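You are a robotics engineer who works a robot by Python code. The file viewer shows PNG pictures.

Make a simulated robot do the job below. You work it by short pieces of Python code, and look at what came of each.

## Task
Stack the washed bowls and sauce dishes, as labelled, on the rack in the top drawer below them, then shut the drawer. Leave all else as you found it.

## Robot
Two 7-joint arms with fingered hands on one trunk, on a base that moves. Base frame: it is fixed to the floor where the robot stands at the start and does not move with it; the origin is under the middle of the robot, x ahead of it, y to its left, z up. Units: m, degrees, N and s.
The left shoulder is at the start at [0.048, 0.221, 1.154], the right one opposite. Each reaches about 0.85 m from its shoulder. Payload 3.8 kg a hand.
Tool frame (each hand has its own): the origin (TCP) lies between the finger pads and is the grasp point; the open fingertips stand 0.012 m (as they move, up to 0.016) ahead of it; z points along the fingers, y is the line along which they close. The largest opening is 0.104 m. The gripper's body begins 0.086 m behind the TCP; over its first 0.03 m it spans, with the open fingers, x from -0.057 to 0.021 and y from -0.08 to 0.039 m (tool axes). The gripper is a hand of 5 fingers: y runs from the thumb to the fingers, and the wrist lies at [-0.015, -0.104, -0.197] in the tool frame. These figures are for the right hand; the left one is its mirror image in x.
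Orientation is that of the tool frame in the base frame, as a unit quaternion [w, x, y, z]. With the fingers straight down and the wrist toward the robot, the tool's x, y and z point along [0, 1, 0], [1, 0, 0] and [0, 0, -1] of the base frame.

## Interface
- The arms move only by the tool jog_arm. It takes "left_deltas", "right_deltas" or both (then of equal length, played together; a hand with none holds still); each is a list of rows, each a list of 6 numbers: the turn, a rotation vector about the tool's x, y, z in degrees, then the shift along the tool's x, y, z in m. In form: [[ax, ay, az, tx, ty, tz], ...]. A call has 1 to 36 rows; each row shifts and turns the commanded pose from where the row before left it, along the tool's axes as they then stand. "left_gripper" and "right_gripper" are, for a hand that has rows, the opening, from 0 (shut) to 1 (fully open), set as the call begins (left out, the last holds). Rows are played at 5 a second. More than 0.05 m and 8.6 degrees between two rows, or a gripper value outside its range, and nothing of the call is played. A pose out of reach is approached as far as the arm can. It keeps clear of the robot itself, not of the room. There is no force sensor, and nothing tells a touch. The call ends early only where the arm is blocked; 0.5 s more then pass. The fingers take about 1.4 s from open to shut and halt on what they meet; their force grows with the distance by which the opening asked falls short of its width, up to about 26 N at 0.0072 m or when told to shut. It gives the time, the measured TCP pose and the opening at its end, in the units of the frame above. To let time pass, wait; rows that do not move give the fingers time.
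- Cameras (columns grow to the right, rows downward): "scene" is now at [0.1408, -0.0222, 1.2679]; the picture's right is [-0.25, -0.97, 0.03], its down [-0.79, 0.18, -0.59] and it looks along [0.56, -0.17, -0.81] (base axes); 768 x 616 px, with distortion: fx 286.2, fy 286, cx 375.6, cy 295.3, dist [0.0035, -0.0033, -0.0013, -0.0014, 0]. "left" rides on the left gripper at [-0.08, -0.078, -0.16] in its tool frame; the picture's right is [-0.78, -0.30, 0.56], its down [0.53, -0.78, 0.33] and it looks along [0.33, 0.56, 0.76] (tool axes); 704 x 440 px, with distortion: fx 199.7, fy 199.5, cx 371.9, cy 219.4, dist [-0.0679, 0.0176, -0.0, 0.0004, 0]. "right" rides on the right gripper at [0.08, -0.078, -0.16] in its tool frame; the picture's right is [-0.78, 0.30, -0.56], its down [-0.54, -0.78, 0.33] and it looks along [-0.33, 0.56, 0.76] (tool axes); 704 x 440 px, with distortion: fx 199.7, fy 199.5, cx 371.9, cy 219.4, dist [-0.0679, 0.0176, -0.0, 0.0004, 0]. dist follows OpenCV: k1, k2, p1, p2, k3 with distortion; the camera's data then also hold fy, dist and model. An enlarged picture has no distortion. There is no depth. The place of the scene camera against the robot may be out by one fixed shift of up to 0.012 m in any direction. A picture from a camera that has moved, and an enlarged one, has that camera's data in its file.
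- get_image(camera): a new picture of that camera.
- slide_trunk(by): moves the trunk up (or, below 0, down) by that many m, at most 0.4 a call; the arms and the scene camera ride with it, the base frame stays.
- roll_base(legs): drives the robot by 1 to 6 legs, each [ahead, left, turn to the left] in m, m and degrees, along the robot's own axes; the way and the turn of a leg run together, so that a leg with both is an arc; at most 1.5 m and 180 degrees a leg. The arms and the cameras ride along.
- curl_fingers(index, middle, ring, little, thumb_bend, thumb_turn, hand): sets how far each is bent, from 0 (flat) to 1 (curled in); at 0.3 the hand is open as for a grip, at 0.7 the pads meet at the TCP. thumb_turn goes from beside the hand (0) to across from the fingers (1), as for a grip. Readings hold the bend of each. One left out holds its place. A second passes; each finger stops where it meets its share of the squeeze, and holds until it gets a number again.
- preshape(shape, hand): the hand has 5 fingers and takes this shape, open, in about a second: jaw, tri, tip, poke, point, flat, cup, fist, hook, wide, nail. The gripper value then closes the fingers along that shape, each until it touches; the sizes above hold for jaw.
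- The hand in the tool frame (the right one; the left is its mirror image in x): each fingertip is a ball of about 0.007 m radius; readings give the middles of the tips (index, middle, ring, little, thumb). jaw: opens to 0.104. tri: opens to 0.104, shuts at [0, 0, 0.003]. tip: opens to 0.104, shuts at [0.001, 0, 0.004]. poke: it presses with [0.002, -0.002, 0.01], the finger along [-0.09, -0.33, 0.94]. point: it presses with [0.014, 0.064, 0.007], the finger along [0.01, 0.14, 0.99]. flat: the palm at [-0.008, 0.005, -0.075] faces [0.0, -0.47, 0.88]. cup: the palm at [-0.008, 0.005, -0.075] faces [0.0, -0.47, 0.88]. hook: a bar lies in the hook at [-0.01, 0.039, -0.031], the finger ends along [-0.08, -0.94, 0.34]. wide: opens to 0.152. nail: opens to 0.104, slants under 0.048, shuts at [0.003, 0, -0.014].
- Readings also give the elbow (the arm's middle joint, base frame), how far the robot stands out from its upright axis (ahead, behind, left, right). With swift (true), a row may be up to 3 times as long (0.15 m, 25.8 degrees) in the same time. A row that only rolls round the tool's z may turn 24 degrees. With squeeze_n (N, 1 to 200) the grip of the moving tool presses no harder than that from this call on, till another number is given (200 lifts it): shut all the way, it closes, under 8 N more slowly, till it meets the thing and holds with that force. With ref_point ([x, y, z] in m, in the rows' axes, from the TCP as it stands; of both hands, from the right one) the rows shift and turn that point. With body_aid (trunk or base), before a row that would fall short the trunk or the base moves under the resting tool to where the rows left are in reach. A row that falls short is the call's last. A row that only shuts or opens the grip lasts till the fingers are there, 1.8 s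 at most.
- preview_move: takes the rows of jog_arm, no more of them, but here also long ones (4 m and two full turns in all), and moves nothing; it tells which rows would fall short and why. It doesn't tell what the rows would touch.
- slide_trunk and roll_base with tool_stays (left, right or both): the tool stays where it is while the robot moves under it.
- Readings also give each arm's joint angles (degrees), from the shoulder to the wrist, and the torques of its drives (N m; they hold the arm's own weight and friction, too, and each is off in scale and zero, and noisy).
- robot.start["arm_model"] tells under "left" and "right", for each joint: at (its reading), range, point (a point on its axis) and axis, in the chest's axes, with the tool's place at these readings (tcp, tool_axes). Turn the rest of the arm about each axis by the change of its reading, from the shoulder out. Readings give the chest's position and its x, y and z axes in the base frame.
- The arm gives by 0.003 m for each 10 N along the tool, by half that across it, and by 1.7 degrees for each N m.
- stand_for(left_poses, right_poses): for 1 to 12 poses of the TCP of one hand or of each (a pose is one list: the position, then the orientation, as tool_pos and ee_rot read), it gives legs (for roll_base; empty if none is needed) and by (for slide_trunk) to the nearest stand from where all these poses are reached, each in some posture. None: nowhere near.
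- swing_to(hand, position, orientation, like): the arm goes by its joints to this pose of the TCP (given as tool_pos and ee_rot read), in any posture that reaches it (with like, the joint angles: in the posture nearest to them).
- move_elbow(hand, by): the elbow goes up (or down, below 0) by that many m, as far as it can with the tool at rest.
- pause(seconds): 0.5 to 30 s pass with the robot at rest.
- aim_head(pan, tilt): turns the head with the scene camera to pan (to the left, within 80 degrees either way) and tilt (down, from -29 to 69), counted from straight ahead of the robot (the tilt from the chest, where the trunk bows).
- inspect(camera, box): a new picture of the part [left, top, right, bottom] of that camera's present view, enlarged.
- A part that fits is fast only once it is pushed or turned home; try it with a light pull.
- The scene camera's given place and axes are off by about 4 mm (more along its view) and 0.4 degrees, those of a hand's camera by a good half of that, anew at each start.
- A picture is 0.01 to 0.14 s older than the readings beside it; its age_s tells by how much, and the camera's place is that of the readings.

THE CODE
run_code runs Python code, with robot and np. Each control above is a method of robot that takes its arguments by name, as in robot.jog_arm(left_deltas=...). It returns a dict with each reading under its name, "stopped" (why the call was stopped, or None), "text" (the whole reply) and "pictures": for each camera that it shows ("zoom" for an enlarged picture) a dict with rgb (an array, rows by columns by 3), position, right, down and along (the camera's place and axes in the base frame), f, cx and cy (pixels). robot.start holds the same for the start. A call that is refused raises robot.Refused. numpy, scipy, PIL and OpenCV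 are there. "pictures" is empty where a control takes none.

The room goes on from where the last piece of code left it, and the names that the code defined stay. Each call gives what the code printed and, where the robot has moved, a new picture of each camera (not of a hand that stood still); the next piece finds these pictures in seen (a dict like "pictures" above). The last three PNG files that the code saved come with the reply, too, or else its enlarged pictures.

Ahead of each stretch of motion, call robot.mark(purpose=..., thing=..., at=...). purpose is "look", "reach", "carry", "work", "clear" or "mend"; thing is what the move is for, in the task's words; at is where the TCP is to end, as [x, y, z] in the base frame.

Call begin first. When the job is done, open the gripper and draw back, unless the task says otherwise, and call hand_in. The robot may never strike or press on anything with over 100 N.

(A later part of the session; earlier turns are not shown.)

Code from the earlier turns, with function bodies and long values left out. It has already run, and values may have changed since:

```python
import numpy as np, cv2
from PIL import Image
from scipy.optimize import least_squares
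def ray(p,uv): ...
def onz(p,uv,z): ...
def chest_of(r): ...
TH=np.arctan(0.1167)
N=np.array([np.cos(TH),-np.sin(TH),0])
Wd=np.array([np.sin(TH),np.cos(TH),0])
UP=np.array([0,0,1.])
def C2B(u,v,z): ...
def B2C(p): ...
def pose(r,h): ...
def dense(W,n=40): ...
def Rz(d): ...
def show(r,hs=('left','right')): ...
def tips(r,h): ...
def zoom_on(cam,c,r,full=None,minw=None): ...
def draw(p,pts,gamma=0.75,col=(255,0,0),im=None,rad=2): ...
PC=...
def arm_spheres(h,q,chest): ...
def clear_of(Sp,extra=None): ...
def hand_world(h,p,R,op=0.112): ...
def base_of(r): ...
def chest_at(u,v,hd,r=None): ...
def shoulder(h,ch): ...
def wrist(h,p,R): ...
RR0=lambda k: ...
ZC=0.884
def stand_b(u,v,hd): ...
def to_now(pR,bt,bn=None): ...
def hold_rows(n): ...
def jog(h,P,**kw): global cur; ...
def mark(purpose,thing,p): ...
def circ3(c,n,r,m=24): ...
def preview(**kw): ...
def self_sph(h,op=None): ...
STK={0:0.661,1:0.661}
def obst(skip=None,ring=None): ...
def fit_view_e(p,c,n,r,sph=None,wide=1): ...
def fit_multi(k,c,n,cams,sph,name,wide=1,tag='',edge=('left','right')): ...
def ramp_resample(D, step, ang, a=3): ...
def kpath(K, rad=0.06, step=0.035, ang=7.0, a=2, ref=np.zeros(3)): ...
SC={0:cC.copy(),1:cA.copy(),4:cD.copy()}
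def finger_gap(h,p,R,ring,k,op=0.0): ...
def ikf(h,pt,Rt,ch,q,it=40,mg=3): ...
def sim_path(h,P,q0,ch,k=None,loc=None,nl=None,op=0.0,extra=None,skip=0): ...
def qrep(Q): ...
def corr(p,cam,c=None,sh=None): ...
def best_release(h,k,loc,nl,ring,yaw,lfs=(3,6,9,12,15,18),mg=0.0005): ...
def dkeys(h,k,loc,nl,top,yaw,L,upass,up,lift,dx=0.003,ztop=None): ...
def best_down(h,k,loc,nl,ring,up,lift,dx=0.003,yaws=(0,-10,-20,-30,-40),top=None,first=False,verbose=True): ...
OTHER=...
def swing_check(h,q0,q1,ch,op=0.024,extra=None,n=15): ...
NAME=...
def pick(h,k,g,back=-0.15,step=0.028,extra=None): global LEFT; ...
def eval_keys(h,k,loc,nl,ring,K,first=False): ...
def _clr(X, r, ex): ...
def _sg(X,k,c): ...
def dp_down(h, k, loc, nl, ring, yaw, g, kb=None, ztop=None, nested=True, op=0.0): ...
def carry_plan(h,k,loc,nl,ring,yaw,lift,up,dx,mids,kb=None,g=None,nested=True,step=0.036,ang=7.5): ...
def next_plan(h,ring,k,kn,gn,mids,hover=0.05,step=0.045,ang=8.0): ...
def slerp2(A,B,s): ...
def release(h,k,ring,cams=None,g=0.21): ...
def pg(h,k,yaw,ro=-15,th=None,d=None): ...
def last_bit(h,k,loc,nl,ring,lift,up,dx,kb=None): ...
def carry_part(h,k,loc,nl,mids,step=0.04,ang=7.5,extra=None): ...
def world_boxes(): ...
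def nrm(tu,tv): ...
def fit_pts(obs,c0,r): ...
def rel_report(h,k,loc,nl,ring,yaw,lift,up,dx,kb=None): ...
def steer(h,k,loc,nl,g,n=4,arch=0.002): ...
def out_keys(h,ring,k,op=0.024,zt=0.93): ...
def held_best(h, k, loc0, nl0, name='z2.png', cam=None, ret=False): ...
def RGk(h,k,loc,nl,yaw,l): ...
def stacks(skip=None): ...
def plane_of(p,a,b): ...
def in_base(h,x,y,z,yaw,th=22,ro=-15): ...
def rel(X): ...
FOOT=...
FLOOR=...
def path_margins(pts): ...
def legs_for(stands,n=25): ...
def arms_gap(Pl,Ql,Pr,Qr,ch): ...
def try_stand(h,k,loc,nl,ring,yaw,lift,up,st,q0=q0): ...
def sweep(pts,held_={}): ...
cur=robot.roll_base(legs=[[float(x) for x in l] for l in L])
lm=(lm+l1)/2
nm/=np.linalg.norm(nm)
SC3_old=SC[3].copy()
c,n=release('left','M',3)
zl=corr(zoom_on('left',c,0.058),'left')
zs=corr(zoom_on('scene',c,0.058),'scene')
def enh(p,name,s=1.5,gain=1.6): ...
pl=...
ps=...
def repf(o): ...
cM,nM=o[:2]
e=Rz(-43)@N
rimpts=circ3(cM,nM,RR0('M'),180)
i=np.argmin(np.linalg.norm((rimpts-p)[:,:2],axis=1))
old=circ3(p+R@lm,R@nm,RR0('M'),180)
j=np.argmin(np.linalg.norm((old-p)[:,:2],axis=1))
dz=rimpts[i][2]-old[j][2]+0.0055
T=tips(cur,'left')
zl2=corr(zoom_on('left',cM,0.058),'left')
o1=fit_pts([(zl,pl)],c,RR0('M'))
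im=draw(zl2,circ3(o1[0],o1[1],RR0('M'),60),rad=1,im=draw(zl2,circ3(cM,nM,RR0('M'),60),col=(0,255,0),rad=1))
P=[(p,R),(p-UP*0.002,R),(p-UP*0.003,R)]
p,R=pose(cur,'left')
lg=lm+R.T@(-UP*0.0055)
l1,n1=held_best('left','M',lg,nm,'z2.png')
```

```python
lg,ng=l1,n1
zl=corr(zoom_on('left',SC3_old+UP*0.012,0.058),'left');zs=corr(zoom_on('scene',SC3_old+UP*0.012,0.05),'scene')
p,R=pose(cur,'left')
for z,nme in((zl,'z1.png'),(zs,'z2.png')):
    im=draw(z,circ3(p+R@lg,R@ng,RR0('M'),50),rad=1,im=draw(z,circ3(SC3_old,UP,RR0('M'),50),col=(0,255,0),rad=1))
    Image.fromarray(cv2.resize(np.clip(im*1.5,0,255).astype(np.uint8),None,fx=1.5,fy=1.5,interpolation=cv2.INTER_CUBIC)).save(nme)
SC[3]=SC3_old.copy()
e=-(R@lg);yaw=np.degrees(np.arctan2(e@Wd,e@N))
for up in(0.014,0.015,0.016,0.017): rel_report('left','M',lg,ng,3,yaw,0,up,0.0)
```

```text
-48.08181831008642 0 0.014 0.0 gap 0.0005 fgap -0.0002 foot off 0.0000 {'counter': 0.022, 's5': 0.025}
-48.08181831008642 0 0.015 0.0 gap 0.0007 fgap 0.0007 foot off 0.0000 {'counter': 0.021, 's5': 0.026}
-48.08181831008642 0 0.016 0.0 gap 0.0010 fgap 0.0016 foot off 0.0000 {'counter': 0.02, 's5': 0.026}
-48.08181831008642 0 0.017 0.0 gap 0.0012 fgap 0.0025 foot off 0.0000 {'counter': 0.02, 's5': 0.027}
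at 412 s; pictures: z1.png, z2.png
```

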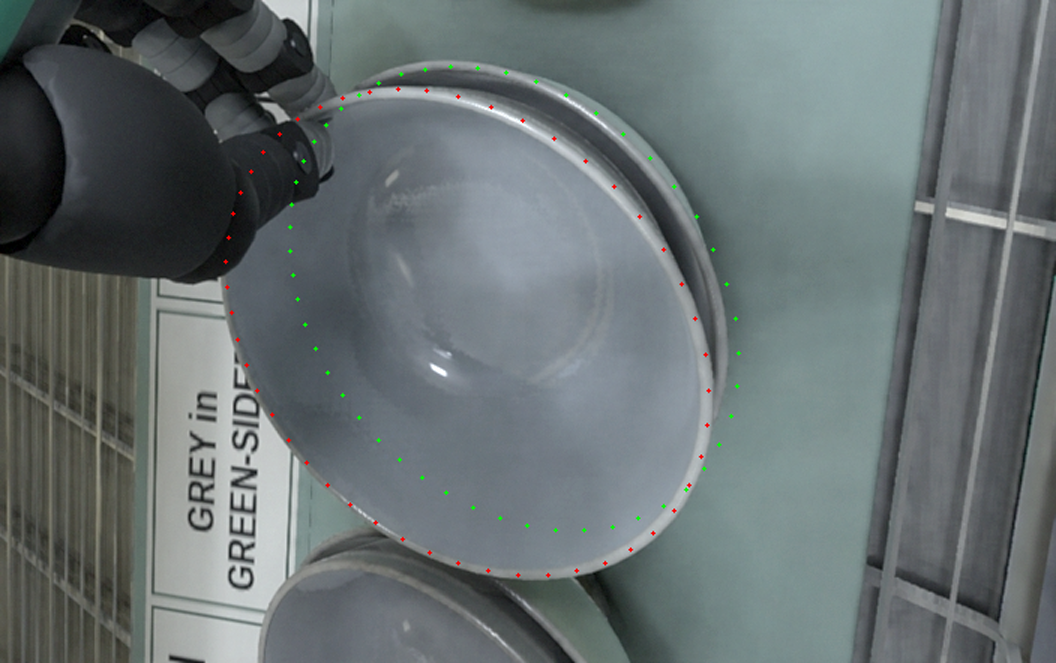

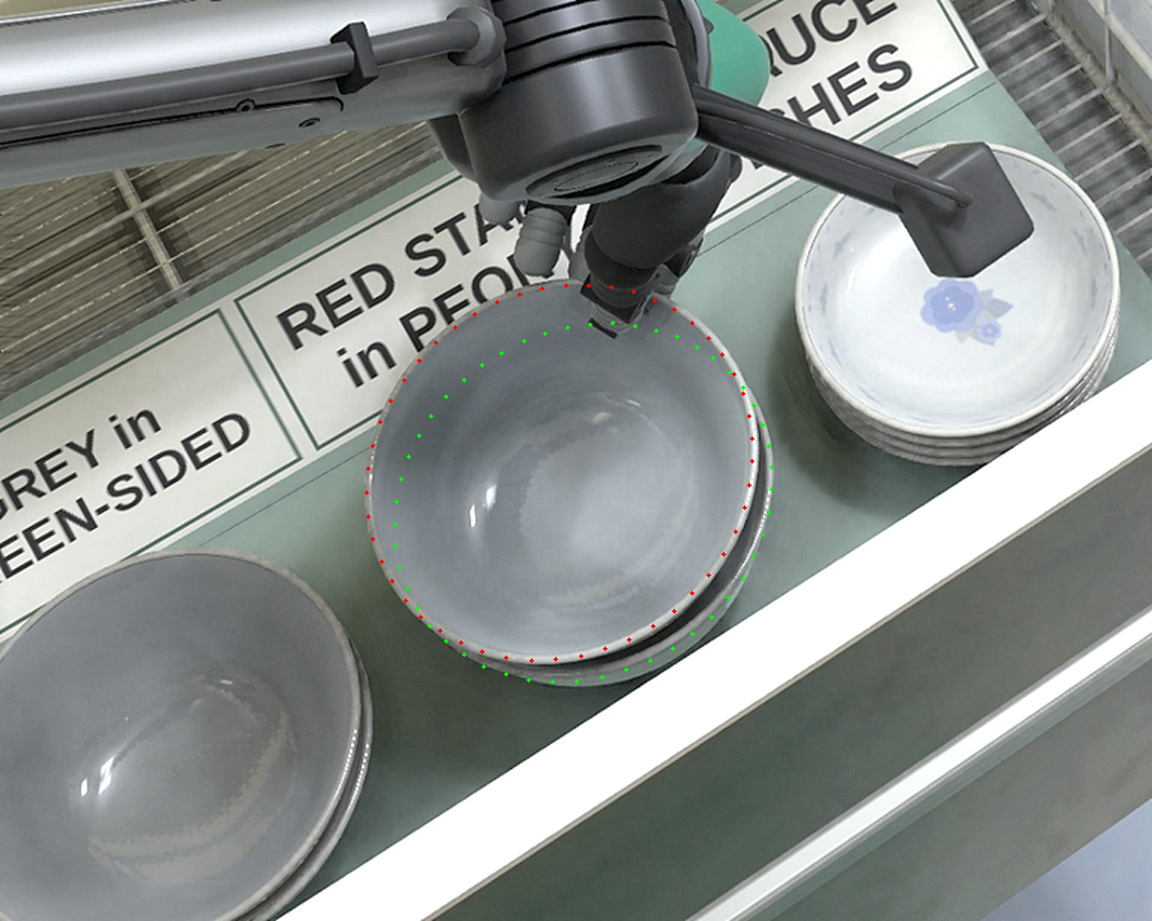

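```python
plB=np.array([(385,78),(440,66),(500,68),(560,90),(620,130),(670,185),(705,250),(721,320),(721,380)],float)/1.5
psB=np.array([(762,420),(769,470),(762,520),(745,565),(720,598),(680,632),(630,660),(580,673),(540,675),(500,667)],float)/1.5
repf(fit_pts([(zl,plB),(zs,psB)],SC3_old,RR0('M')))
def fit_level(obs,c0,r,n=UP):
    def f(x):
        c=c0+N*x[0]*1e-3+Wd*x[1]*1e-3;out=[]
        for p,pts in obs:
            V=ray(p,pts);o=np.array(p['position']);t=((c-o)@n)/(V@n);X=o+V*t[:,None];out.append((np.linalg.norm(X-c,axis=1)-r)*1000)
        return np.concatenate(out)
    s=least_squares(f,np.zeros(2));return c0+N*s.x[0]*1e-3+Wd*s.x[1]*1e-3,n,np.sqrt((s.fun**2).mean())
for obs in([(zl,plB)],[(zs,psB)],[(zl,plB),(zs,psB)]): repf(fit_level(obs,SC3_old,RR0('M')))
plM=np.array([(305,115),(345,97),(400,90),(460,95),(520,114),(580,150),(635,200),(680,270),(705,345),(709,410),(698,470),(672,515),(625,555),(570,573),(520,575),(460,562),(400,536),(340,496),(290,440),(250,375),(228,305)],float)/1.5
psM=np.array([(565,282),(510,297),(455,328),(405,380),(375,440),(369,505),(385,570),(420,620),(470,650),(530,662),(590,657),(650,633),(700,590),(738,535),(757,470),(752,410),(728,360),(690,318)],float)/1.5
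for obs in([(zl,plM)],[(zs,psM)],[(zl,plM),(zs,psM)]):
    o=fit_pts(obs,p+R@lg,RR0('M'));repf(o)
```

```text
[0.4147 0.0363 0.6632] [ 3.2 -1.5] 0.42
[0.4147 0.0359 0.666 ] [0. 0.] 0.65
[0.4148 0.0358 0.666 ] [0. 0.] 0.3
[0.4148 0.0359 0.666 ] [0. 0.] 0.49
[0.4151 0.0381 0.6852] [-6.2  1.6] 0.3
[0.4115 0.0383 0.6922] [-5.4  2.7] 0.29
[0.4148 0.038  0.6855] [-6.7  2. ] 0.4
at 412 s; pictures: none, as the robot has not moved
```

```python
p,R=pose(cur,'left')
cM2=C2B(0.4150,0.0381,0.6853);nM2=nrm(-6.3,1.8)
lg,ng=R.T@(cM2-p),R.T@nM2
SC[3]=C2B(0.4136,0.0362,0.666)
e=-(R@lg);yaw=np.degrees(np.arctan2(e@Wd,e@N))
g=rel_report('left','M',lg,ng,3,yaw,0,0.016,0.0)
P=steer('left','M',lg,ng,g,n=6,arch=0.001)
print([round(finger_gap('left',*x,3,'M',0.002),4) for x in P],B2C(g[0]-p).round(4))
mark('mend',NAME['M'],g[0]); jog('left',P)
p,R=pose(cur,'left');print('err',B2C(p-g[0]).round(4),cur['left_fingertips'],cur['left_joint torques'])
l1,n1=held_best('left','M',lg,ng,'z3.png')
zl=corr(zoom_on('left',SC3_old+UP*0.012,0.058),'left');zs=corr(zoom_on('scene',SC3_old+UP*0.012,0.05),'scene')
for z,nme in((zl,'z1.png'),(zs,'z2.png')):
    im=draw(z,circ3(p+R@lg,R@ng,RR0('M'),50),rad=1,im=draw(z,circ3(SC[3],UP,RR0('M'),50),col=(0,255,0),rad=1))
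    Image.fromarray(cv2.resize(np.clip(im*1.5,0,255).astype(np.uint8),None,fx=1.5,fy=1.5,interpolation=cv2.INTER_CUBIC)).save(nme)
```

```text
-47.26299463781595 0 0.016 0.0 gap 0.0010 fgap 0.0010 foot off 0.0000 {'counter': 0.019, 's5': 0.027}
[0.0092, 0.0091, 0.0079, 0.006, 0.0039, 0.0021, 0.001] [-0.0012 -0.0021 -0.0086]
err [0.0009 0.002  0.0011] [[-0.0069, 0.0058, 0.0038], [0.0102, 0.0047, 0.0028], [0.0281, 0.0008, -0.0008], [0.0423, 0.0031, -0.0119], [-0.001, -0.005, 0.0024]] [15.04, -0.11, 5.54, 1.48, -0.13, -0.14, -0.03]
  q 0.78 at pinch: height 0.0006 radial -0.0012 [-0.0063 -0.0481  0.0207] tilt [1.  0.1] rim [0.4149 0.037  0.6831]
  q 0.74 at pinch: height 0.0009 radial -0.0011 [-0.0065 -0.048   0.0209] tilt [ 0.8 -0.2] rim [0.4148 0.037  0.6828]
  q 0.74 at pinch: height 0.0009 radial -0.0011 [-0.0065 -0.048   0.0209] tilt [ 0.8 -0.3] rim [0.4148 0.037  0.6828]
at 414 s; pictures: scene, left, z3.png, z1.png, z2.png
```

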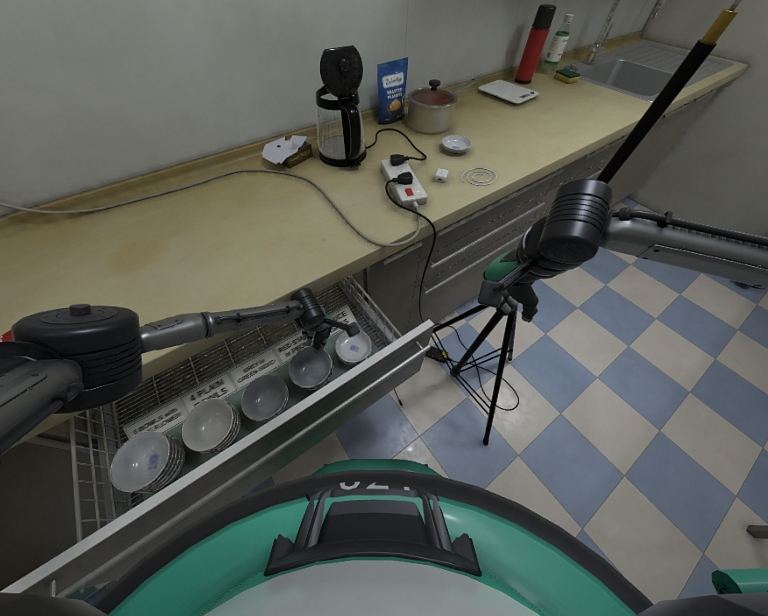

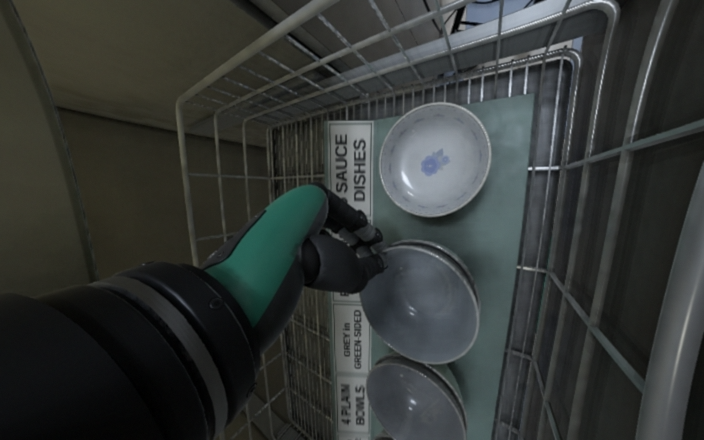

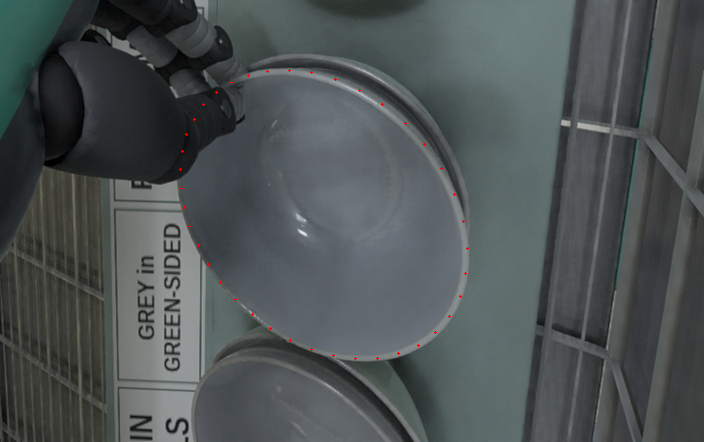

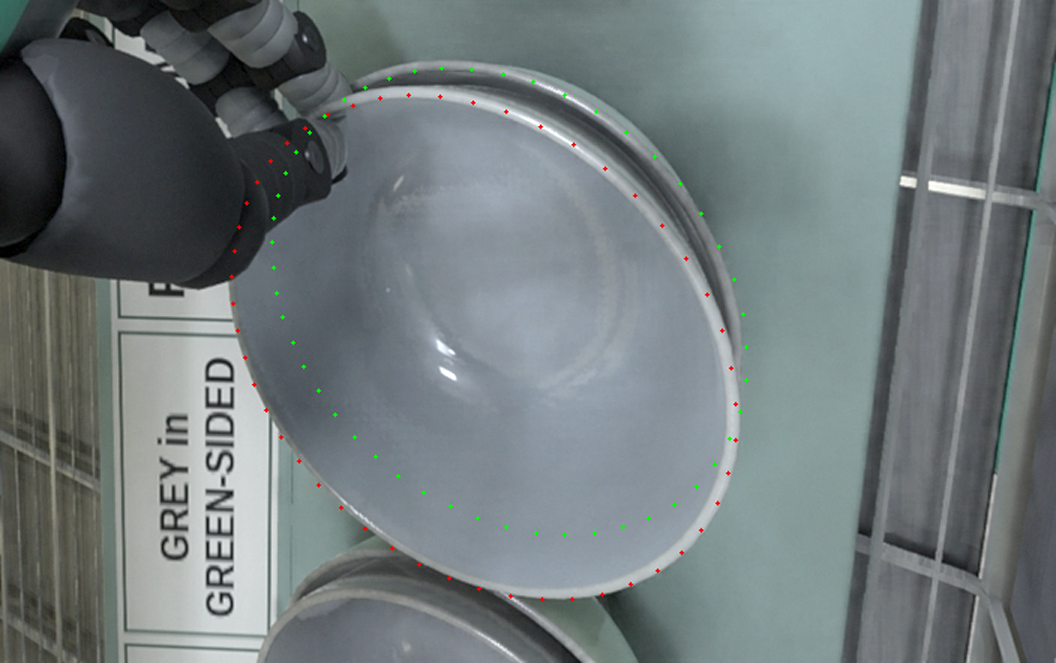

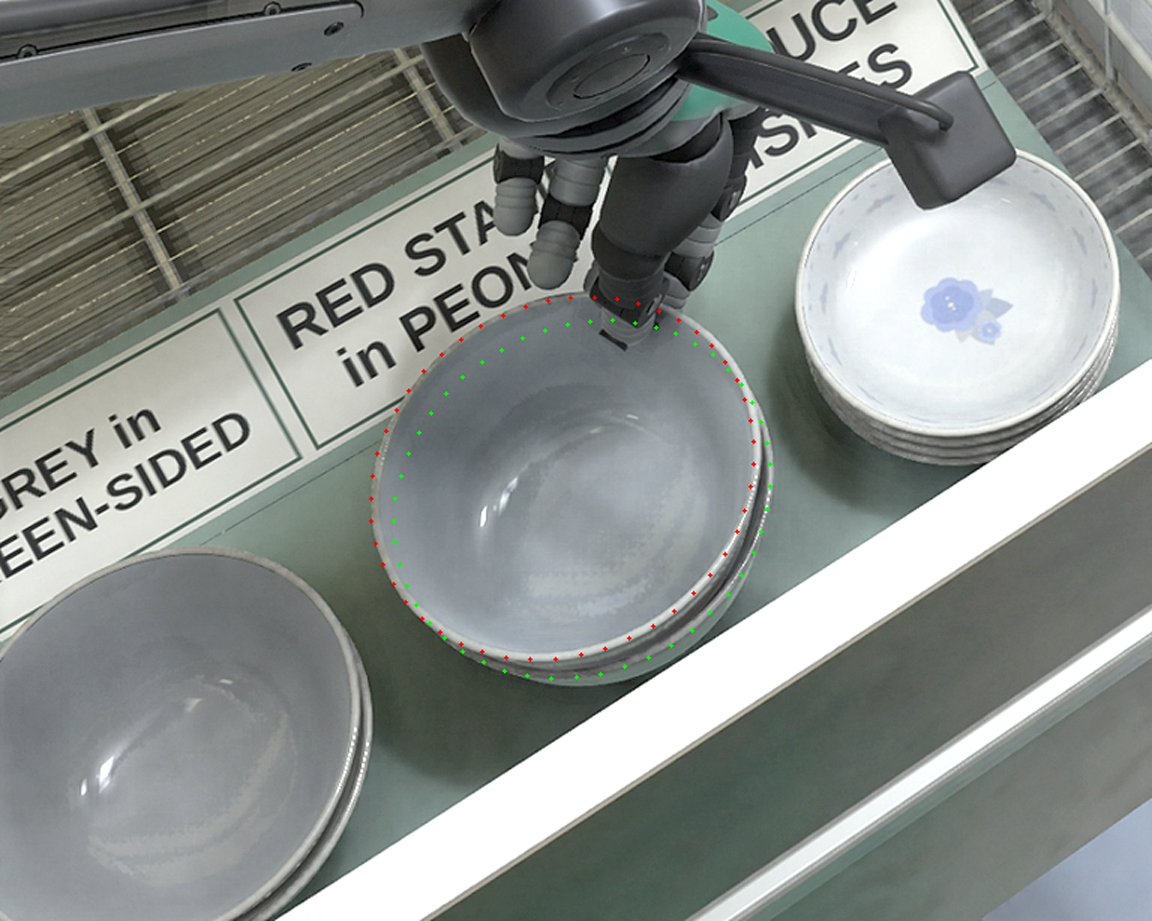

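```python
SC3_B=C2B(0.4144,0.036,0.666)
SC[3]=C2B(0.4145,0.0365,0.681)
c,n=release('left','M',3)
zl=corr(zoom_on('left',SC3_old+UP*0.012,0.058),'left');zs=corr(zoom_on('scene',SC3_old+UP*0.012,0.05),'scene')
for z,nme in((zl,'z2.png'),(zs,'z3.png')):
    im=draw(z,circ3(c,n,RR0('M'),50),rad=1,im=draw(z,circ3(SC3_B,UP,RR0('M'),50),col=(0,255,0),rad=1))
    Image.fromarray(cv2.resize(np.clip(im*1.5,0,255).astype(np.uint8),None,fx=1.5,fy=1.5,interpolation=cv2.INTER_CUBIC)).save(nme)
```

```text
open 0.0222
   left rim [0.415  0.0353 0.6739] foot [0.415  0.0417 0.6132] tilt [-0. -6.] q 0.66
   scene rim [0.414  0.0379 0.6829] foot [0.4152 0.0388 0.6219] tilt [-1.2 -0.9] q 0.76
M M rim [0.4145 0.0366 0.6784] foot [0.4151 0.0403 0.6175] tilt [-0.6 -3.4]
at 416 s; pictures: scene, left, z1.png, z2.png, z3.png
```

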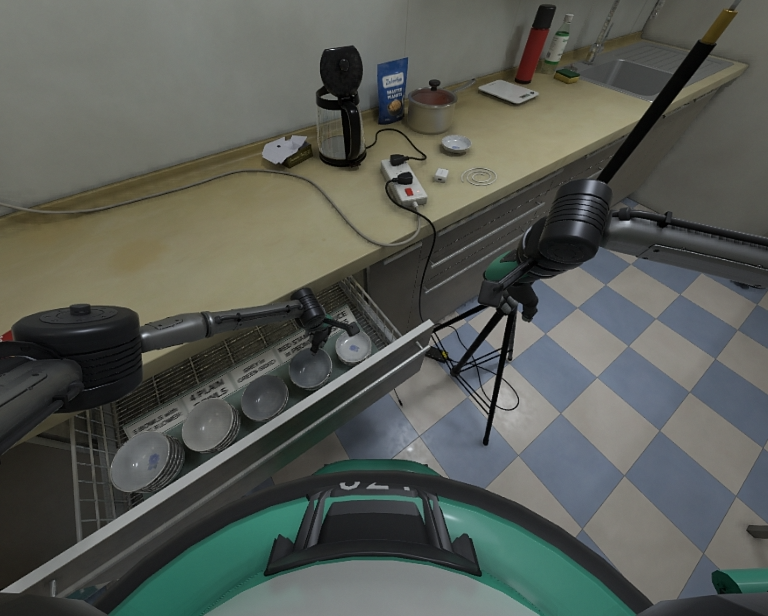

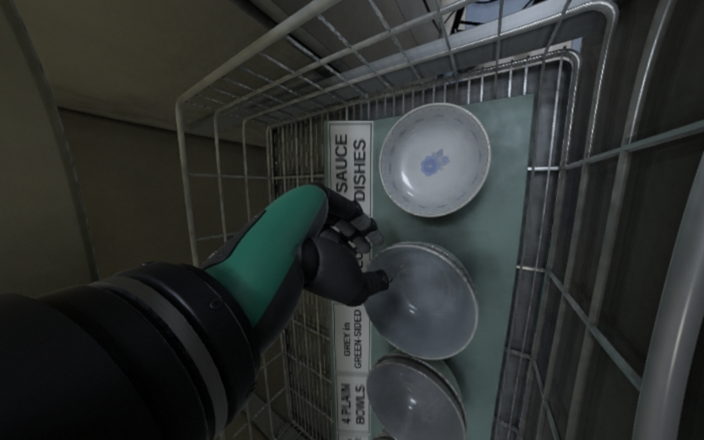

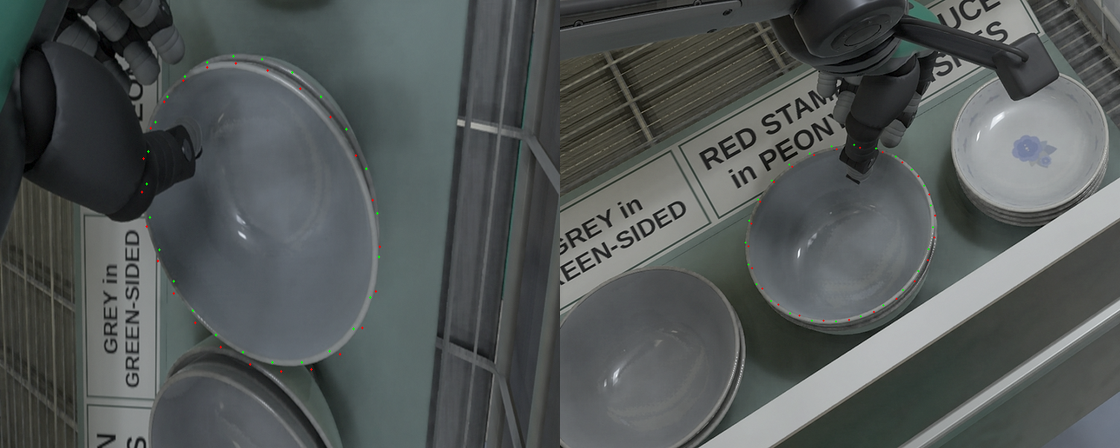

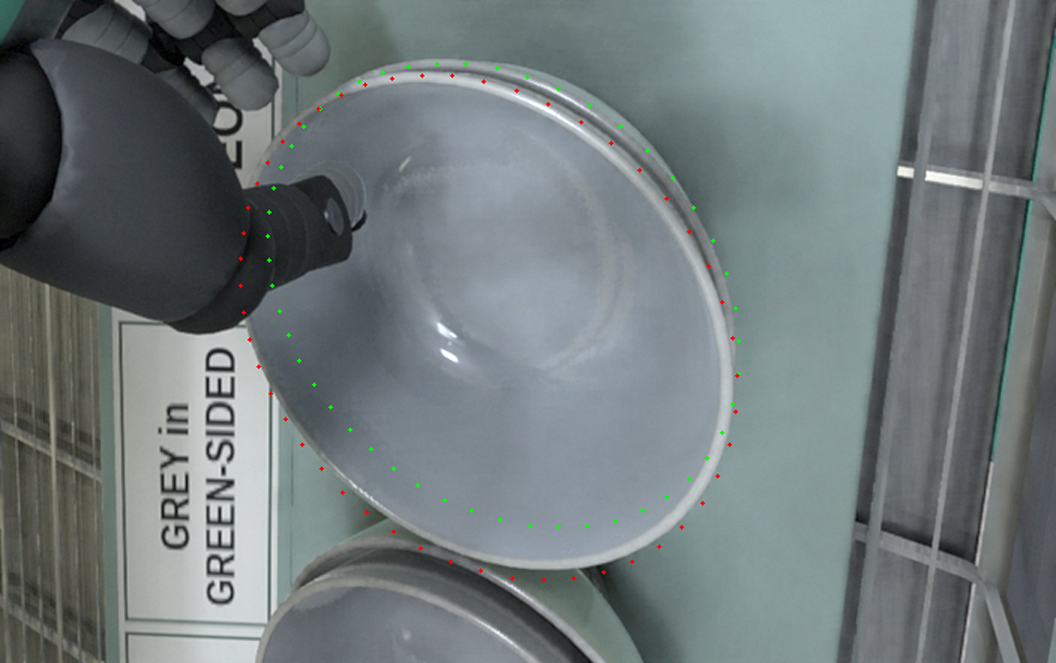

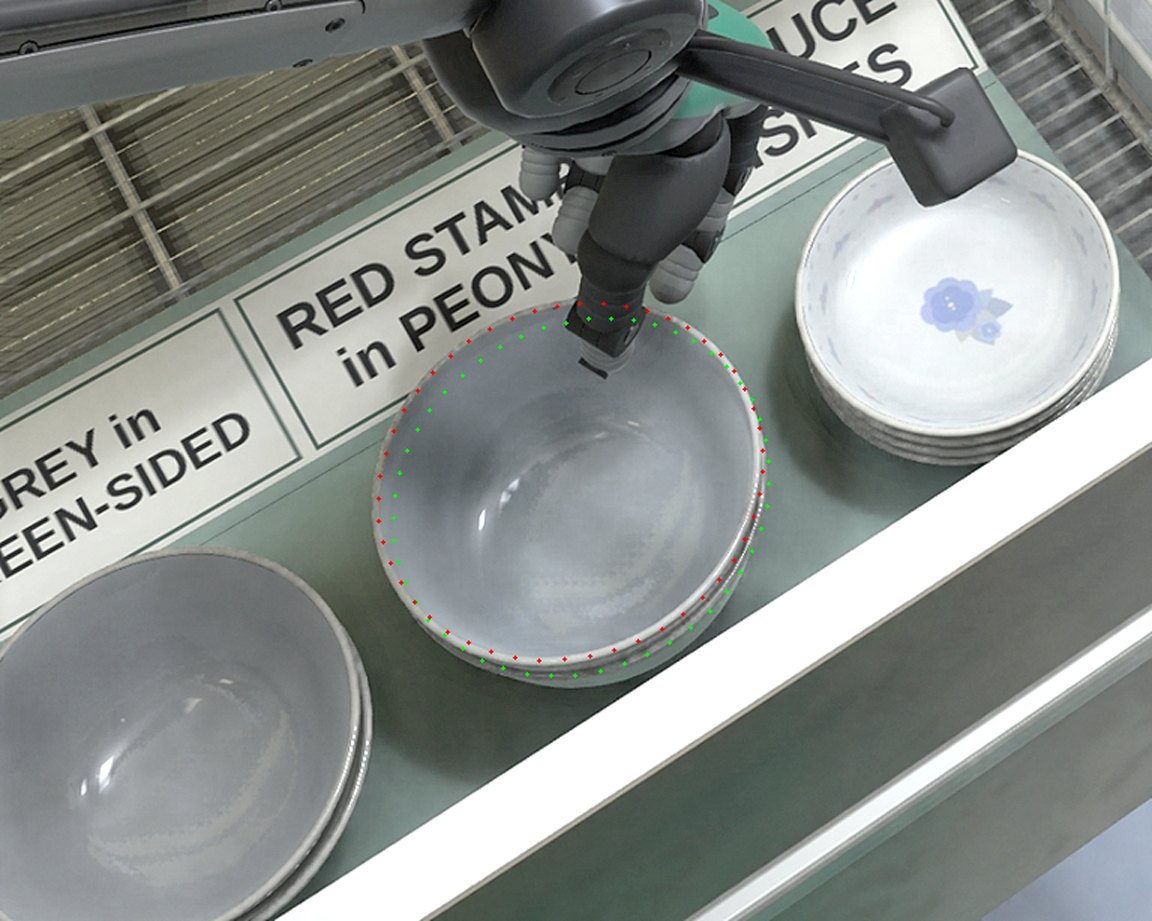

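```python
plM=np.array([(290,133),(335,100),(380,80),(440,75),(500,86),(560,113),(620,155),(670,208),(708,275),(727,345),(725,410),(705,470),(670,520),(620,552),(560,565),(500,560),(440,542),(380,505),(320,455),(275,392),(250,325)],float)/1.5
psM=np.array([(560,304),(510,317),(455,348),(405,400),(380,455),(377,520),(393,580),(425,625),(475,654),(535,664),(600,658),(655,636),(705,595),(742,540),(759,480),(756,420),(735,368),(700,332),(660,310)],float)/1.5
for obs in([(zl,plM)],[(zs,psM)],[(zl,plM),(zs,psM)]):
    o=fit_pts(obs,c,RR0('M'));repf(o)
SC[3]=o[0].copy();STK[3]=0.680
# stands for the last dish
for st in[(0.17,-1.17,0),(0.17,-1.2,0),(0.15,-1.19,10),(0.12,-1.2,20),(0.1,-1.2,30)]:
    ch=chest_at(*st);pm=path_margins([stand_b(*st)])
    print(st,{k:v for k,v in pm.items() if v<0.2})
    for yaw in(-30,-15,0,15,30):
        g=pg('left','P',yaw);q,e=ikf('left',*g,ch,[72,45,-80,70,60,-70,30],it=80)
        a=clear_of(arm_spheres('left',q,ch),OTHER);b=clear_of(hand_world('left',*g,0.024),OTHER);b.pop('counter')
        ka=min(a,key=a.get);kb=min(b,key=b.get)
        print('   ',yaw,'d %.3f e %.4f'%(np.linalg.norm(wrist('left',*g)-shoulder('left',ch)),e),q.round(),ka,a[ka],kb,b[kb])
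```

```text
[0.4157 0.0376 0.6749] [-1.2 -2. ] 0.31
[0.4101 0.0378 0.6879] [-0.6 -0.5] 0.4
[0.4153 0.0373 0.6763] [-2.2 -0.6] 0.62
(0.17, -1.17, 0) {'footB': 0.037, 'loop2': 0.173}
    -30 d 0.611 e 0.0000 [ 73.  32. -78.  34.  76. -60. -36.] pot 0.096 pot -0.011
    -15 d 0.624 e 0.0003 [ 75.  21. -77.  11.  74. -59. -31.] pot 0.084 pot -0.012
    0 d 0.635 e 0.0146 [ 76.  31. -90.  30.  77. -61.  -5.] pot 0.091 pot -0.012
    15 d 0.646 e 0.0251 [ 76.  32. -88.  30.  72. -65.  10.] pot 0.091 pot -0.005
    30 d 0.655 e 0.0330 [ 75.  33. -85.  30.  68. -70.  25.] pot 0.093 pot 0.013
(0.17, -1.2, 0) {'footB': 0.067}
    -30 d 0.620 e 0.0000 [ 74.  30. -77.  23.  79. -59. -45.] pot 0.094 pot -0.011
    -15 d 0.632 e 0.0096 [ 71.  28. -64.  21.  62. -61. -30.] pot 0.093 pot -0.012
    0 d 0.644 e 0.0262 [ 75.  32. -88.  27.  78. -61.  -9.] pot 0.094 pot -0.012
    15 d 0.655 e 0.0350 [ 75.  34. -88.  30.  73. -64.   8.] pot 0.097 pot -0.005
    30 d 0.664 e 0.0430 [ 75.  35. -85.  30.  69. -69.  22.] pot 0.099 pot 0.013
(0.15, -1.19, 10) {'footB': 0.045, 'loop2': 0.177}
    -30 d 0.671 e 0.0415 [ 68.  10. -25.  20.  28. -62. -50.] pot 0.136 pot -0.011
    -15 d 0.684 e 0.0531 [ 76.  22. -85.  31.  73. -56. -21.] pot 0.144 pot -0.012
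    0 d 0.696 e 0.0807 [ 76.  22. -90.  30.  75. -61.  -5.] pot 0.14 pot -0.012
    15 d 0.706 e 0.0887 [ 76.  22. -89.  30.  70. -65.  10.] pot 0.141 pot -0.005
    30 d 0.715 e 0.0944 [ 76.  23. -87.  30.  66. -70.  25.] pot 0.143 pot 0.013
(0.12, -1.2, 20) {'footB': 0.023, 'loop2': 0.169}
    -30 d 0.740 e 0.0972 [ 72.  -3.  -8.  12.   9. -54. -55.] pot 0.195 pot -0.011
    -15 d 0.752 e 0.1461 [ 75.  12. -90.  30.  76. -59. -21.] counter 0.186 pot -0.012
    0 d 0.764 e 0.1542 [ 76.  12. -91.  30.  72. -62.  -5.] counter 0.187 pot -0.012
    15 d 0.775 e 0.1597 [ 76.  12. -90.  30.  68. -65.  11.] counter 0.192 pot -0.005
    30 d 0.784 e 0.1632 [ 76.  13. -89.  30.  64. -70.  25.] counter 0.198 pot 0.013
(0.1, -1.2, 30) {'footB': 0.037, 'loop2': 0.136}
    -30 d 0.796 e 0.1935 [ 74.   2. -89.  30.  78. -58. -38.] counter 0.182 pot -0.011
    -15 d 0.809 e 0.2070 [ 74.   2. -91.  30.  74. -60. -20.] counter 0.18 pot -0.012
    0 d 0.821 e 0.2131 [ 75.   2. -91.  30.  69. -62.  -4.] counter 0.183 pot -0.012
    15 d 0.831 e 0.2169 [ 76.   2. -91.  30.  65. -66.  11.] counter 0.189 pot -0.005
    30 d 0.840 e 0.2191 [ 76.   3. -90.  30.  61. -70.  25.] counter 0.197 pot 0.013
at 416 s; pictures: none, as the robot has not moved
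```

```python
zP=corr(zoom_on('scene',PC['P'],0.2),'scene')
im=zP['rgb'].copy()
for nme in('pot','charger'):
    cc,r,top=OTHER[nme];im=draw(zP,circ3(C2B(cc[0],cc[1],ZC),UP,r,40),rad=1,im=im);im=draw(zP,circ3(C2B(cc[0],cc[1],top),UP,r,40),col=(0,255,0),rad=1,im=im)
im=draw(zP,circ3(PC['P'],UP,RR0('P'),30),rad=1,im=im)
Image.fromarray(im).save('z1.png')
for st in[(0.17,-1.18,0),(0.17,-1.19,-10),(0.16,-1.19,-20),(0.15,-1.19,-30),(0.14,-1.2,-40)]:
    ch=chest_at(*st);pm=path_margins([stand_b(*st)])
    poly=FOOT@Rz(st[2])[:2,:2].T+st[:2]
    print(st,{k:v for k,v in pm.items() if v<0.2},'cab',round(0.535-poly[:,0].max(),3))
    for yaw in(-45,-60,-75,-90):
        g=pg('left','P',yaw);q,e=ikf('left',*g,ch,[72,45,-80,70,60,-70,0],it=80)
        a=clear_of(arm_spheres('left',q,ch),OTHER);b=clear_of(hand_world('left',*g,0.024),OTHER);b.pop('counter')
        ka=min(a,key=a.get);kb=min(b,key=b.get)
        print('   ',yaw,'d %.3f e %.4f'%(np.linalg.norm(wrist('left',*g)-shoulder('left',ch)),e),q.round(),ka,a[ka],kb,b[kb])
```

```text
(0.17, -1.18, 0) {'footB': 0.047, 'loop2': 0.183} cab 0.115
    -45 d 0.602 e 0.0001 [ 71.  37. -76.  41.  79. -60. -51.] pot 0.106 pot 0.003
    -60 d 0.591 e 0.0000 [ 70.  42. -76.  48.  83. -61. -65.] pot 0.115 pot 0.022
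    -75 d 0.583 e 0.0002 [ 69.  45. -76.  52.  88. -62. -80.] pot 0.124 pot 0.042
    -90 d 0.577 e 0.0001 [ 68.  48. -76.  55.  92. -65. -95.] pot 0.132 pot 0.062
(0.17, -1.19, -10) {'footB': 0.065, 'loop2': 0.193} cab 0.084
    -45 d 0.572 e 0.0000 [ 66.  58. -76.  58.  82. -58. -44.] pot 0.105 pot 0.003
    -60 d 0.562 e 0.0001 [ 65.  62. -76.  62.  87. -57. -60.] pot 0.114 pot 0.022
    -75 d 0.554 e 0.0001 [ 64.  64. -76.  66.  92. -58. -76.] pot 0.123 pot 0.042
    -90 d 0.548 e 0.0000 [ 63.  67. -76.  68.  97. -60. -93.] pot 0.132 pot 0.062
(0.16, -1.19, -20) {'footB': 0.071, 'loop2': 0.179} cab 0.072
    -45 d 0.553 e 0.0001 [ 61.  75. -77.  66.  87. -53. -41.] pot 0.104 pot 0.003
    -60 d 0.543 e 0.0000 [ 60.  77. -78.  70.  93. -52. -58.] pot 0.113 pot 0.022
    -75 d 0.535 e 0.0001 [ 59.  80. -78.  73.  99. -52. -75.] pot 0.123 pot 0.042
    -90 d 0.530 e 0.0001 [ 59.  82. -79.  74. 105. -54. -93.] pot 0.132 pot 0.062
(0.15, -1.19, -30) {'footB': 0.07, 'loop': 0.195, 'loop2': 0.156} cab 0.068
    -45 d 0.539 e 0.0001 [ 57.  89. -82.  71.  97. -46. -42.] pot 0.104 pot 0.003
    -60 d 0.530 e 0.0000 [ 57.  92. -84.  75. 103. -45. -60.] pot 0.114 pot 0.022
    -75 d 0.522 e 0.0001 [ 57.  94. -85.  77. 110. -45. -79.] pot 0.124 pot 0.042
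    -90 d 0.518 e 0.0000 [ 58.  96. -87.  78. 116. -47. -98.] pot 0.133 pot 0.062
(0.14, -1.2, -40) {'footB': 0.072, 'loop': 0.188, 'loop2': 0.146} cab 0.075
    -45 d 0.537 e 0.0002 [ 58. 102. -95.  72. 111. -39. -50.] pot 0.106 pot 0.003
    -60 d 0.528 e 0.0000 [ 60. 104. -97.  75. 117. -39. -69.] pot 0.116 pot 0.022
    -75 d 0.522 e 0.0000 [  63.  106. -100.   77.  123.  -41.  -88.] pot 0.125 pot 0.042
    -90 d 0.519 e 0.0000 [  65.  108. -102.   78.  127.  -44. -107.] pot 0.133 pot 0.062
at 416 s; pictures: z1.png
```

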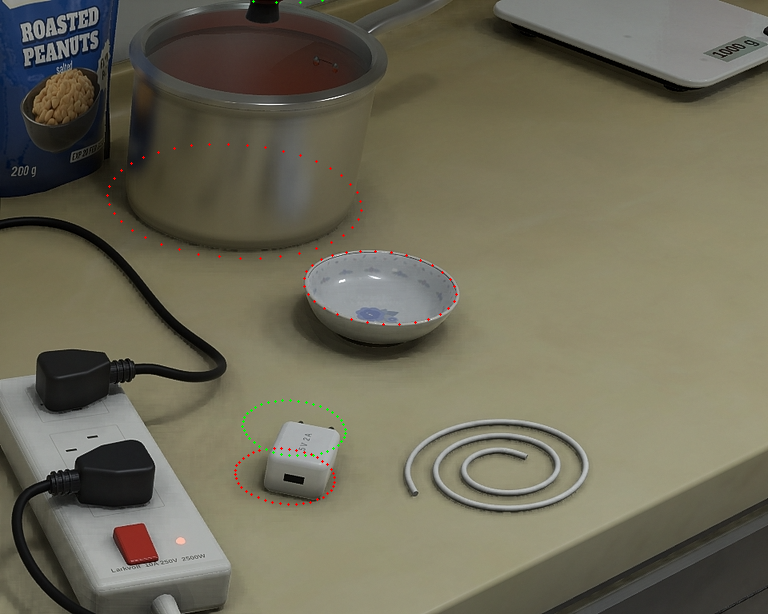

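```python
SP=(0.16,-1.19,-15)
gP=pg('left','P',-75)
Rtrav=to_now(gP,stand_b(*SP))[1]
b=base_of(cur)
def in_base(ah,lf,z,b=None):
    b=base_of(cur) if b is None else b
    return np.r_[b[:2],0]+Rz(b[2])@np.array([ah,lf,z])
pt=in_base(0.395,0.20,1.0)
K=out_keys('left',3,'M')
A=kpath(K[-2:]+[(K[-1][0]*0.6+pt*0.4+UP*0.012,slerp2(K[-1][1],Rtrav,0.5)),(pt,Rtrav)],step=0.006,ang=1.2,a=0,rad=0.04)
Pl=ramp_resample(K[:-2]+A,0.045,8,3)
ch=chest_of(cur)
Ql,bb,er=sim_path('left',Pl,cur['left_joint angles'],ch,op=0.024,extra={**obst(None,3),**OTHER})
print(len(Pl)-1,qrep(Ql),er,{a:x for a,x in bb.items() if x<0.03},Ql[-1].round())
print([round(finger_gap('left',*x,3,'M',0.024),4) for x in dense(Pl[:4],2)])
print([B2C(p).round(3).tolist() for p,R in Pl], np.linalg.norm(wrist('left',*Pl[-1])-shoulder('left',ch)))
Sx=hand_world('left',*Pl[-1],0.024);print('ahead',((Sx[:,:2]-b[:2])@Rz(b[2])[:2,0]+Sx[:,3]).max())
print(preview(left=Pl))
for stands in([(-0.335,-0.12,0),(-0.335,-1.1,0),(-0.15,-1.2,-5)],[(-0.335,-0.2,0),(-0.335,-1.05,0),(-0.05,-1.21,-8)]):
    L,pts=legs_for(stands+[SP]);print(np.round(L,3).tolist(),path_margins(pts))
```

```text
16 q4 61..123 q6 -82..-50 q1 52..77 q2 23..62 q7 -4..59 0.00019054475363788637 {'h.face': 0.023, 'h.counter': 0.016, 'h.s5': 0.027, 'a.counter': 0.023} [ 77.  62. -86. 124.  67. -73.  -5.]
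[0.0075, 0.0078, 0.0086, 0.0097, 0.0125, 0.0164, 0.0252]
[[0.451, -0.004, 0.682], [0.452, -0.006, 0.687], [0.451, -0.009, 0.698], [0.431, -0.01, 0.721], [0.411, -0.01, 0.758], [0.4, -0.01, 0.8], [0.399, -0.01, 0.843], [0.403, -0.01, 0.885], [0.412, -0.01, 0.928], [0.417, -0.002, 0.951], [0.419, 0.006, 0.962], [0.422, 0.015, 0.972], [0.424, 0.026, 0.982], [0.428, 0.039, 0.989], [0.43, 0.048, 0.995], [0.432, 0.054, 0.998], [0.433, 0.058, 1.0]] 0.3464647635149208
ahead 0.45641531593160795
True
[[-0.244, -0.337, 35.344], [-0.0, -0.98, 0.0], [0.189, -0.092, -5.0], [0.304, 0.064, -10.0]] {'footA': 0.065, 'footB': 0.063, 'loop': 0.085, 'loop2': 0.155, 'plug': 0.223, 't1leg': 0.07, 't1leg2': 0.099, 't2leg': 0.2, 'bar': np.float64(0.063)}
[[-0.22, -0.414, 35.344], [0.0, -0.85, 0.0], [0.296, -0.14, -8.0], [0.202, 0.062, -7.0]] {'footA': 0.065, 'footB': 0.067, 'loop': 0.085, 'loop2': 0.133, 'plug': 0.223, 't1leg': 0.07, 't1leg2': 0.136, 't2leg': 0.2, 'bar': np.float64(0.063)}
at 416 s; pictures: scene
```

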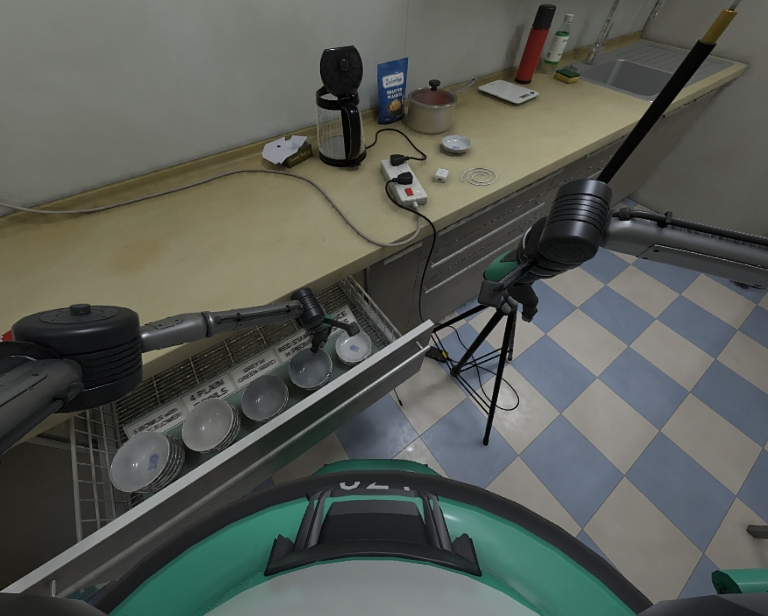

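```python
mark('clear',NAME['M'],Pl[-1][0]); jog('left',Pl); show(cur)
cM,nM=fit_multi('M',SC[3],UP,['scene'],self_sph('left'),'z1.png',1,'M')
stands=[(-0.335,-0.2,0),(-0.335,-1.06,0),(-0.07,-1.21,-6)]
L,pts=legs_for(stands+[SP]);print(np.round(L,3).tolist(),path_margins(pts));print(sweep(pts),cur['stands out'])
```

```text
t 419.6 stopped None base [0.0091, 0.1227, -42.0] chest [-0.0083, 0.1375, 1.283] [0.748, -0.6631, -0.03] trunk [-0.352, 0.104]
left uvz [0.4316 0.0575 1.0013] [-0.195, 0.961, -0.126, 0.149] open 0.0222 q [76.7, 62.2, -84.7, 123.7, 67.0, -74.3, -4.5] tq [11.26, 0.74, 7.45, 0.65, -0.2, 0.27, 0.06] elbow [0.4474, 0.355, 1.2401]
right uvz [ 0.1561 -0.2804  0.9893] [-0.064, 0.746, 0.61, -0.259] open 0.0224 q [70.2, 66.3, -81.5, 129.7, 55.1, -85.5, 28.5] tq [9.87, 1.9, 7.97, 1.45, -0.43, -0.08, -0.01] elbow [-0.1938, -0.3362, 1.2303]
   scene rim [0.4144 0.0377 0.6801] foot [0.4136 0.0373 0.619 ] tilt [0.8 0.3] q 0.99
M M rim [0.4144 0.0377 0.6801] foot [0.4136 0.0373 0.619 ] tilt [0.8 0.3]
[[-0.22, -0.414, 35.344], [0.0, -0.86, 0.0], [0.273, -0.136, -6.0], [0.223, 0.062, -9.0]] {'footA': 0.065, 'footB': 0.066, 'loop': 0.085, 'loop2': 0.143, 'plug': 0.223, 't1leg': 0.07, 't1leg2': 0.129, 't2leg': 0.2, 'bar': np.float64(0.063)}
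{'left.counter': 0.095, 'left.pole': 0.085, 'right.counter': 0.088, 'right.pole': 0.101} [0.466, 0.364, 0.532, 0.543]
at 420 s; pictures: scene, left, z1.png
```

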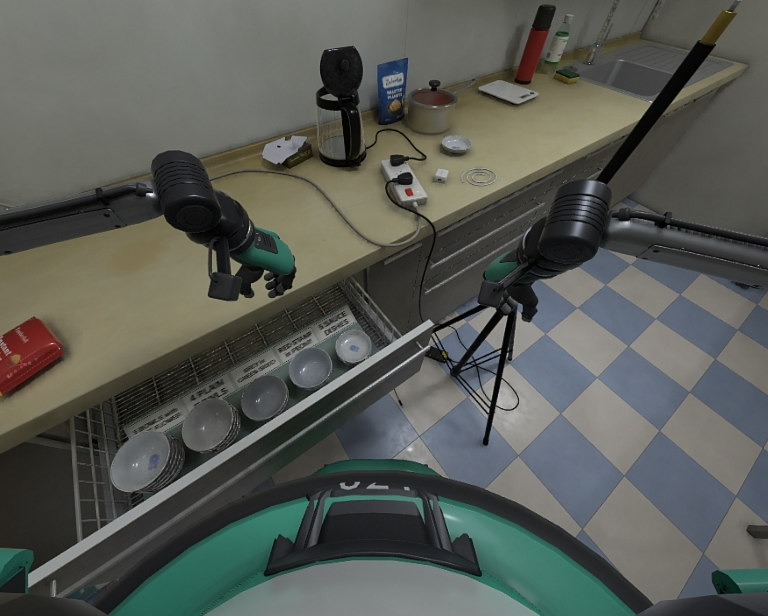

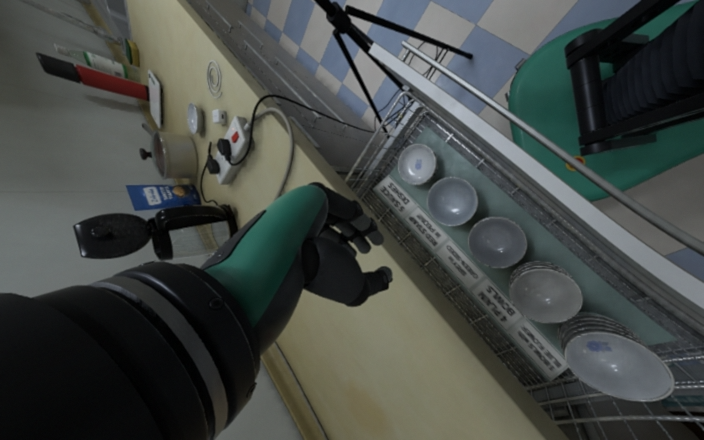

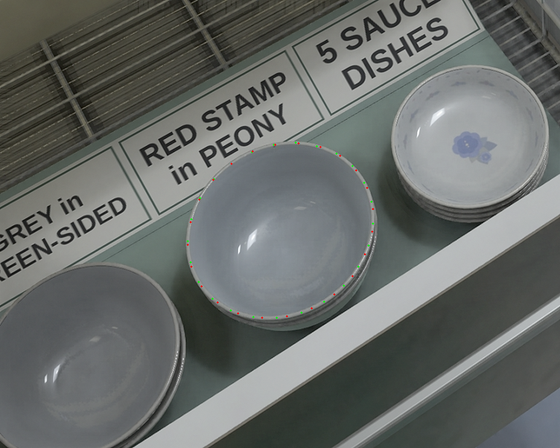

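```python
SC[3]=C2B(0.4148,0.0375,0.6775)
def where():
    b=base_of(cur);w=B2C(np.r_[b[:2],0]);return (round(float(w[0]),3),round(float(w[1]),3),round(float(b[2]+np.degrees(TH)),1))
def drive(stands,minm=0.045):
    global cur
    L,pts=legs_for(stands);pm=path_margins(pts)
    assert min(v for k,v in pm.items() if k!='bar')>minm and pm['bar']>0.03,pm
    cur=robot.roll_base(legs=[[float(x) for x in l] for l in L]);print(where(),cur['stopped'],cur['time']);assert not cur['stopped']
mark('reach',NAME['P'],to_now(pose(cur,'left'),base_of(cur),stand_b(*SP))[0])
drive(stands[:1])
drive(stands[1:])
L,pts=legs_for([SP]);print(np.round(L,3).tolist(),path_margins(pts));print(sweep(pts))
```

```text
(-0.334, -0.197, 0.8) None 423.4
(-0.068, -1.214, -6.0) None 431.5
[[0.221, 0.065, -8.956]] {'footA': 0.488, 'footB': 0.066, 'loop': 0.229, 'loop2': 0.183, 'plug': 0.674, 't1leg': 0.353, 't1leg2': 0.33, 't2leg': 0.988, 'bar': 9}
{'left.counter': 0.093, 'right.counter': 0.088}
at 432 s; pictures: scene, right, left
```

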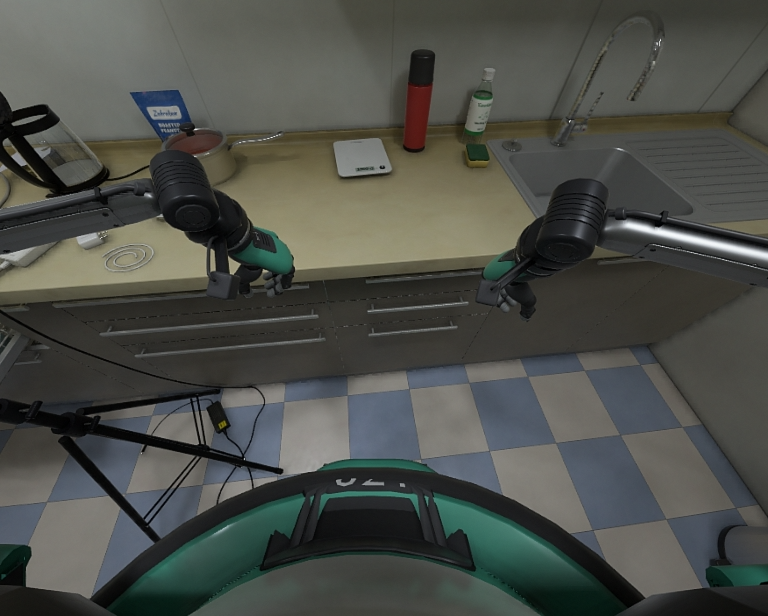

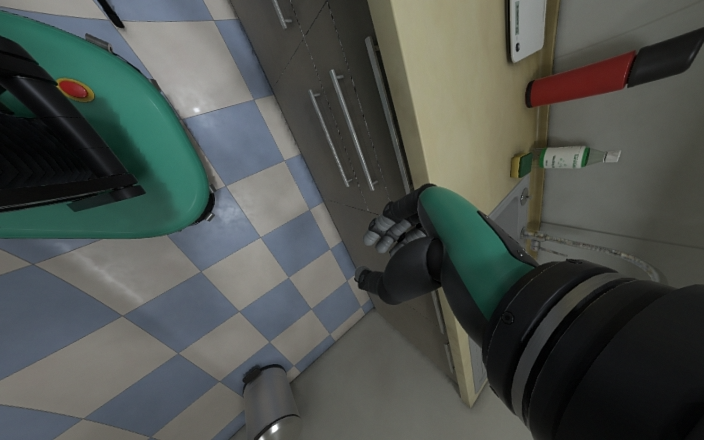

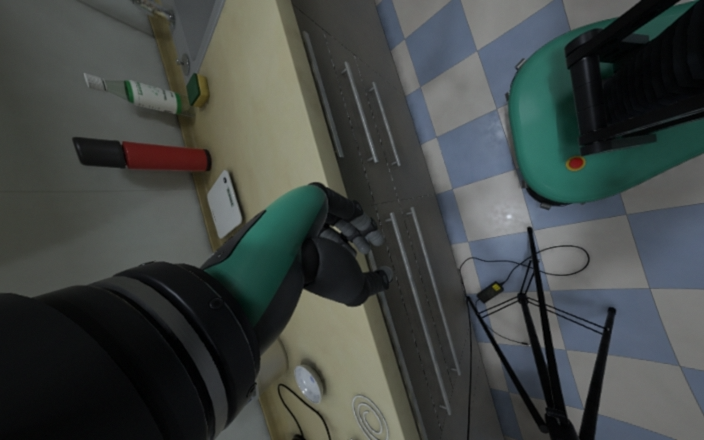

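```python
fb=B2C(onz(seen['scene'],np.array([[282.,471.]]),0.012)[0]) if True else None
print(fb.round(3),FLOOR['footB'])
assert abs(fb[1]-FLOOR['footB'][1])<0.025
drive([SP]);show(cur)
cP,nP=fit_multi('P',PC['P'],UP,['left','scene'],self_sph('left'),'z1.png',1,'P');print(B2C(PC['P']))
```

```text
Traceback (most recent call last):
  File "code251", line 1, in <module>
    fb=B2C(onz(seen['scene'],np.array([[282.,471.]]),0.012)[0]) if True else None
       ~~~^^^^^^^^^^^^^^^^^^^^^^^^^^^^^^^^^^^^^^^^^^^^^^^^^^^^^
  File "code11", line 31, in B2C
    def B2C(p): return np.array(p)@RC
                       ~~~~~~~~~~~^~~
ValueError: matmul: Input operand 0 does not have enough dimensions (has 0, gufunc core with signature (n?,k),(k,m?)->(n?,m?) requires 1)
at 432 s; pictures: none, as the robot has not moved
```

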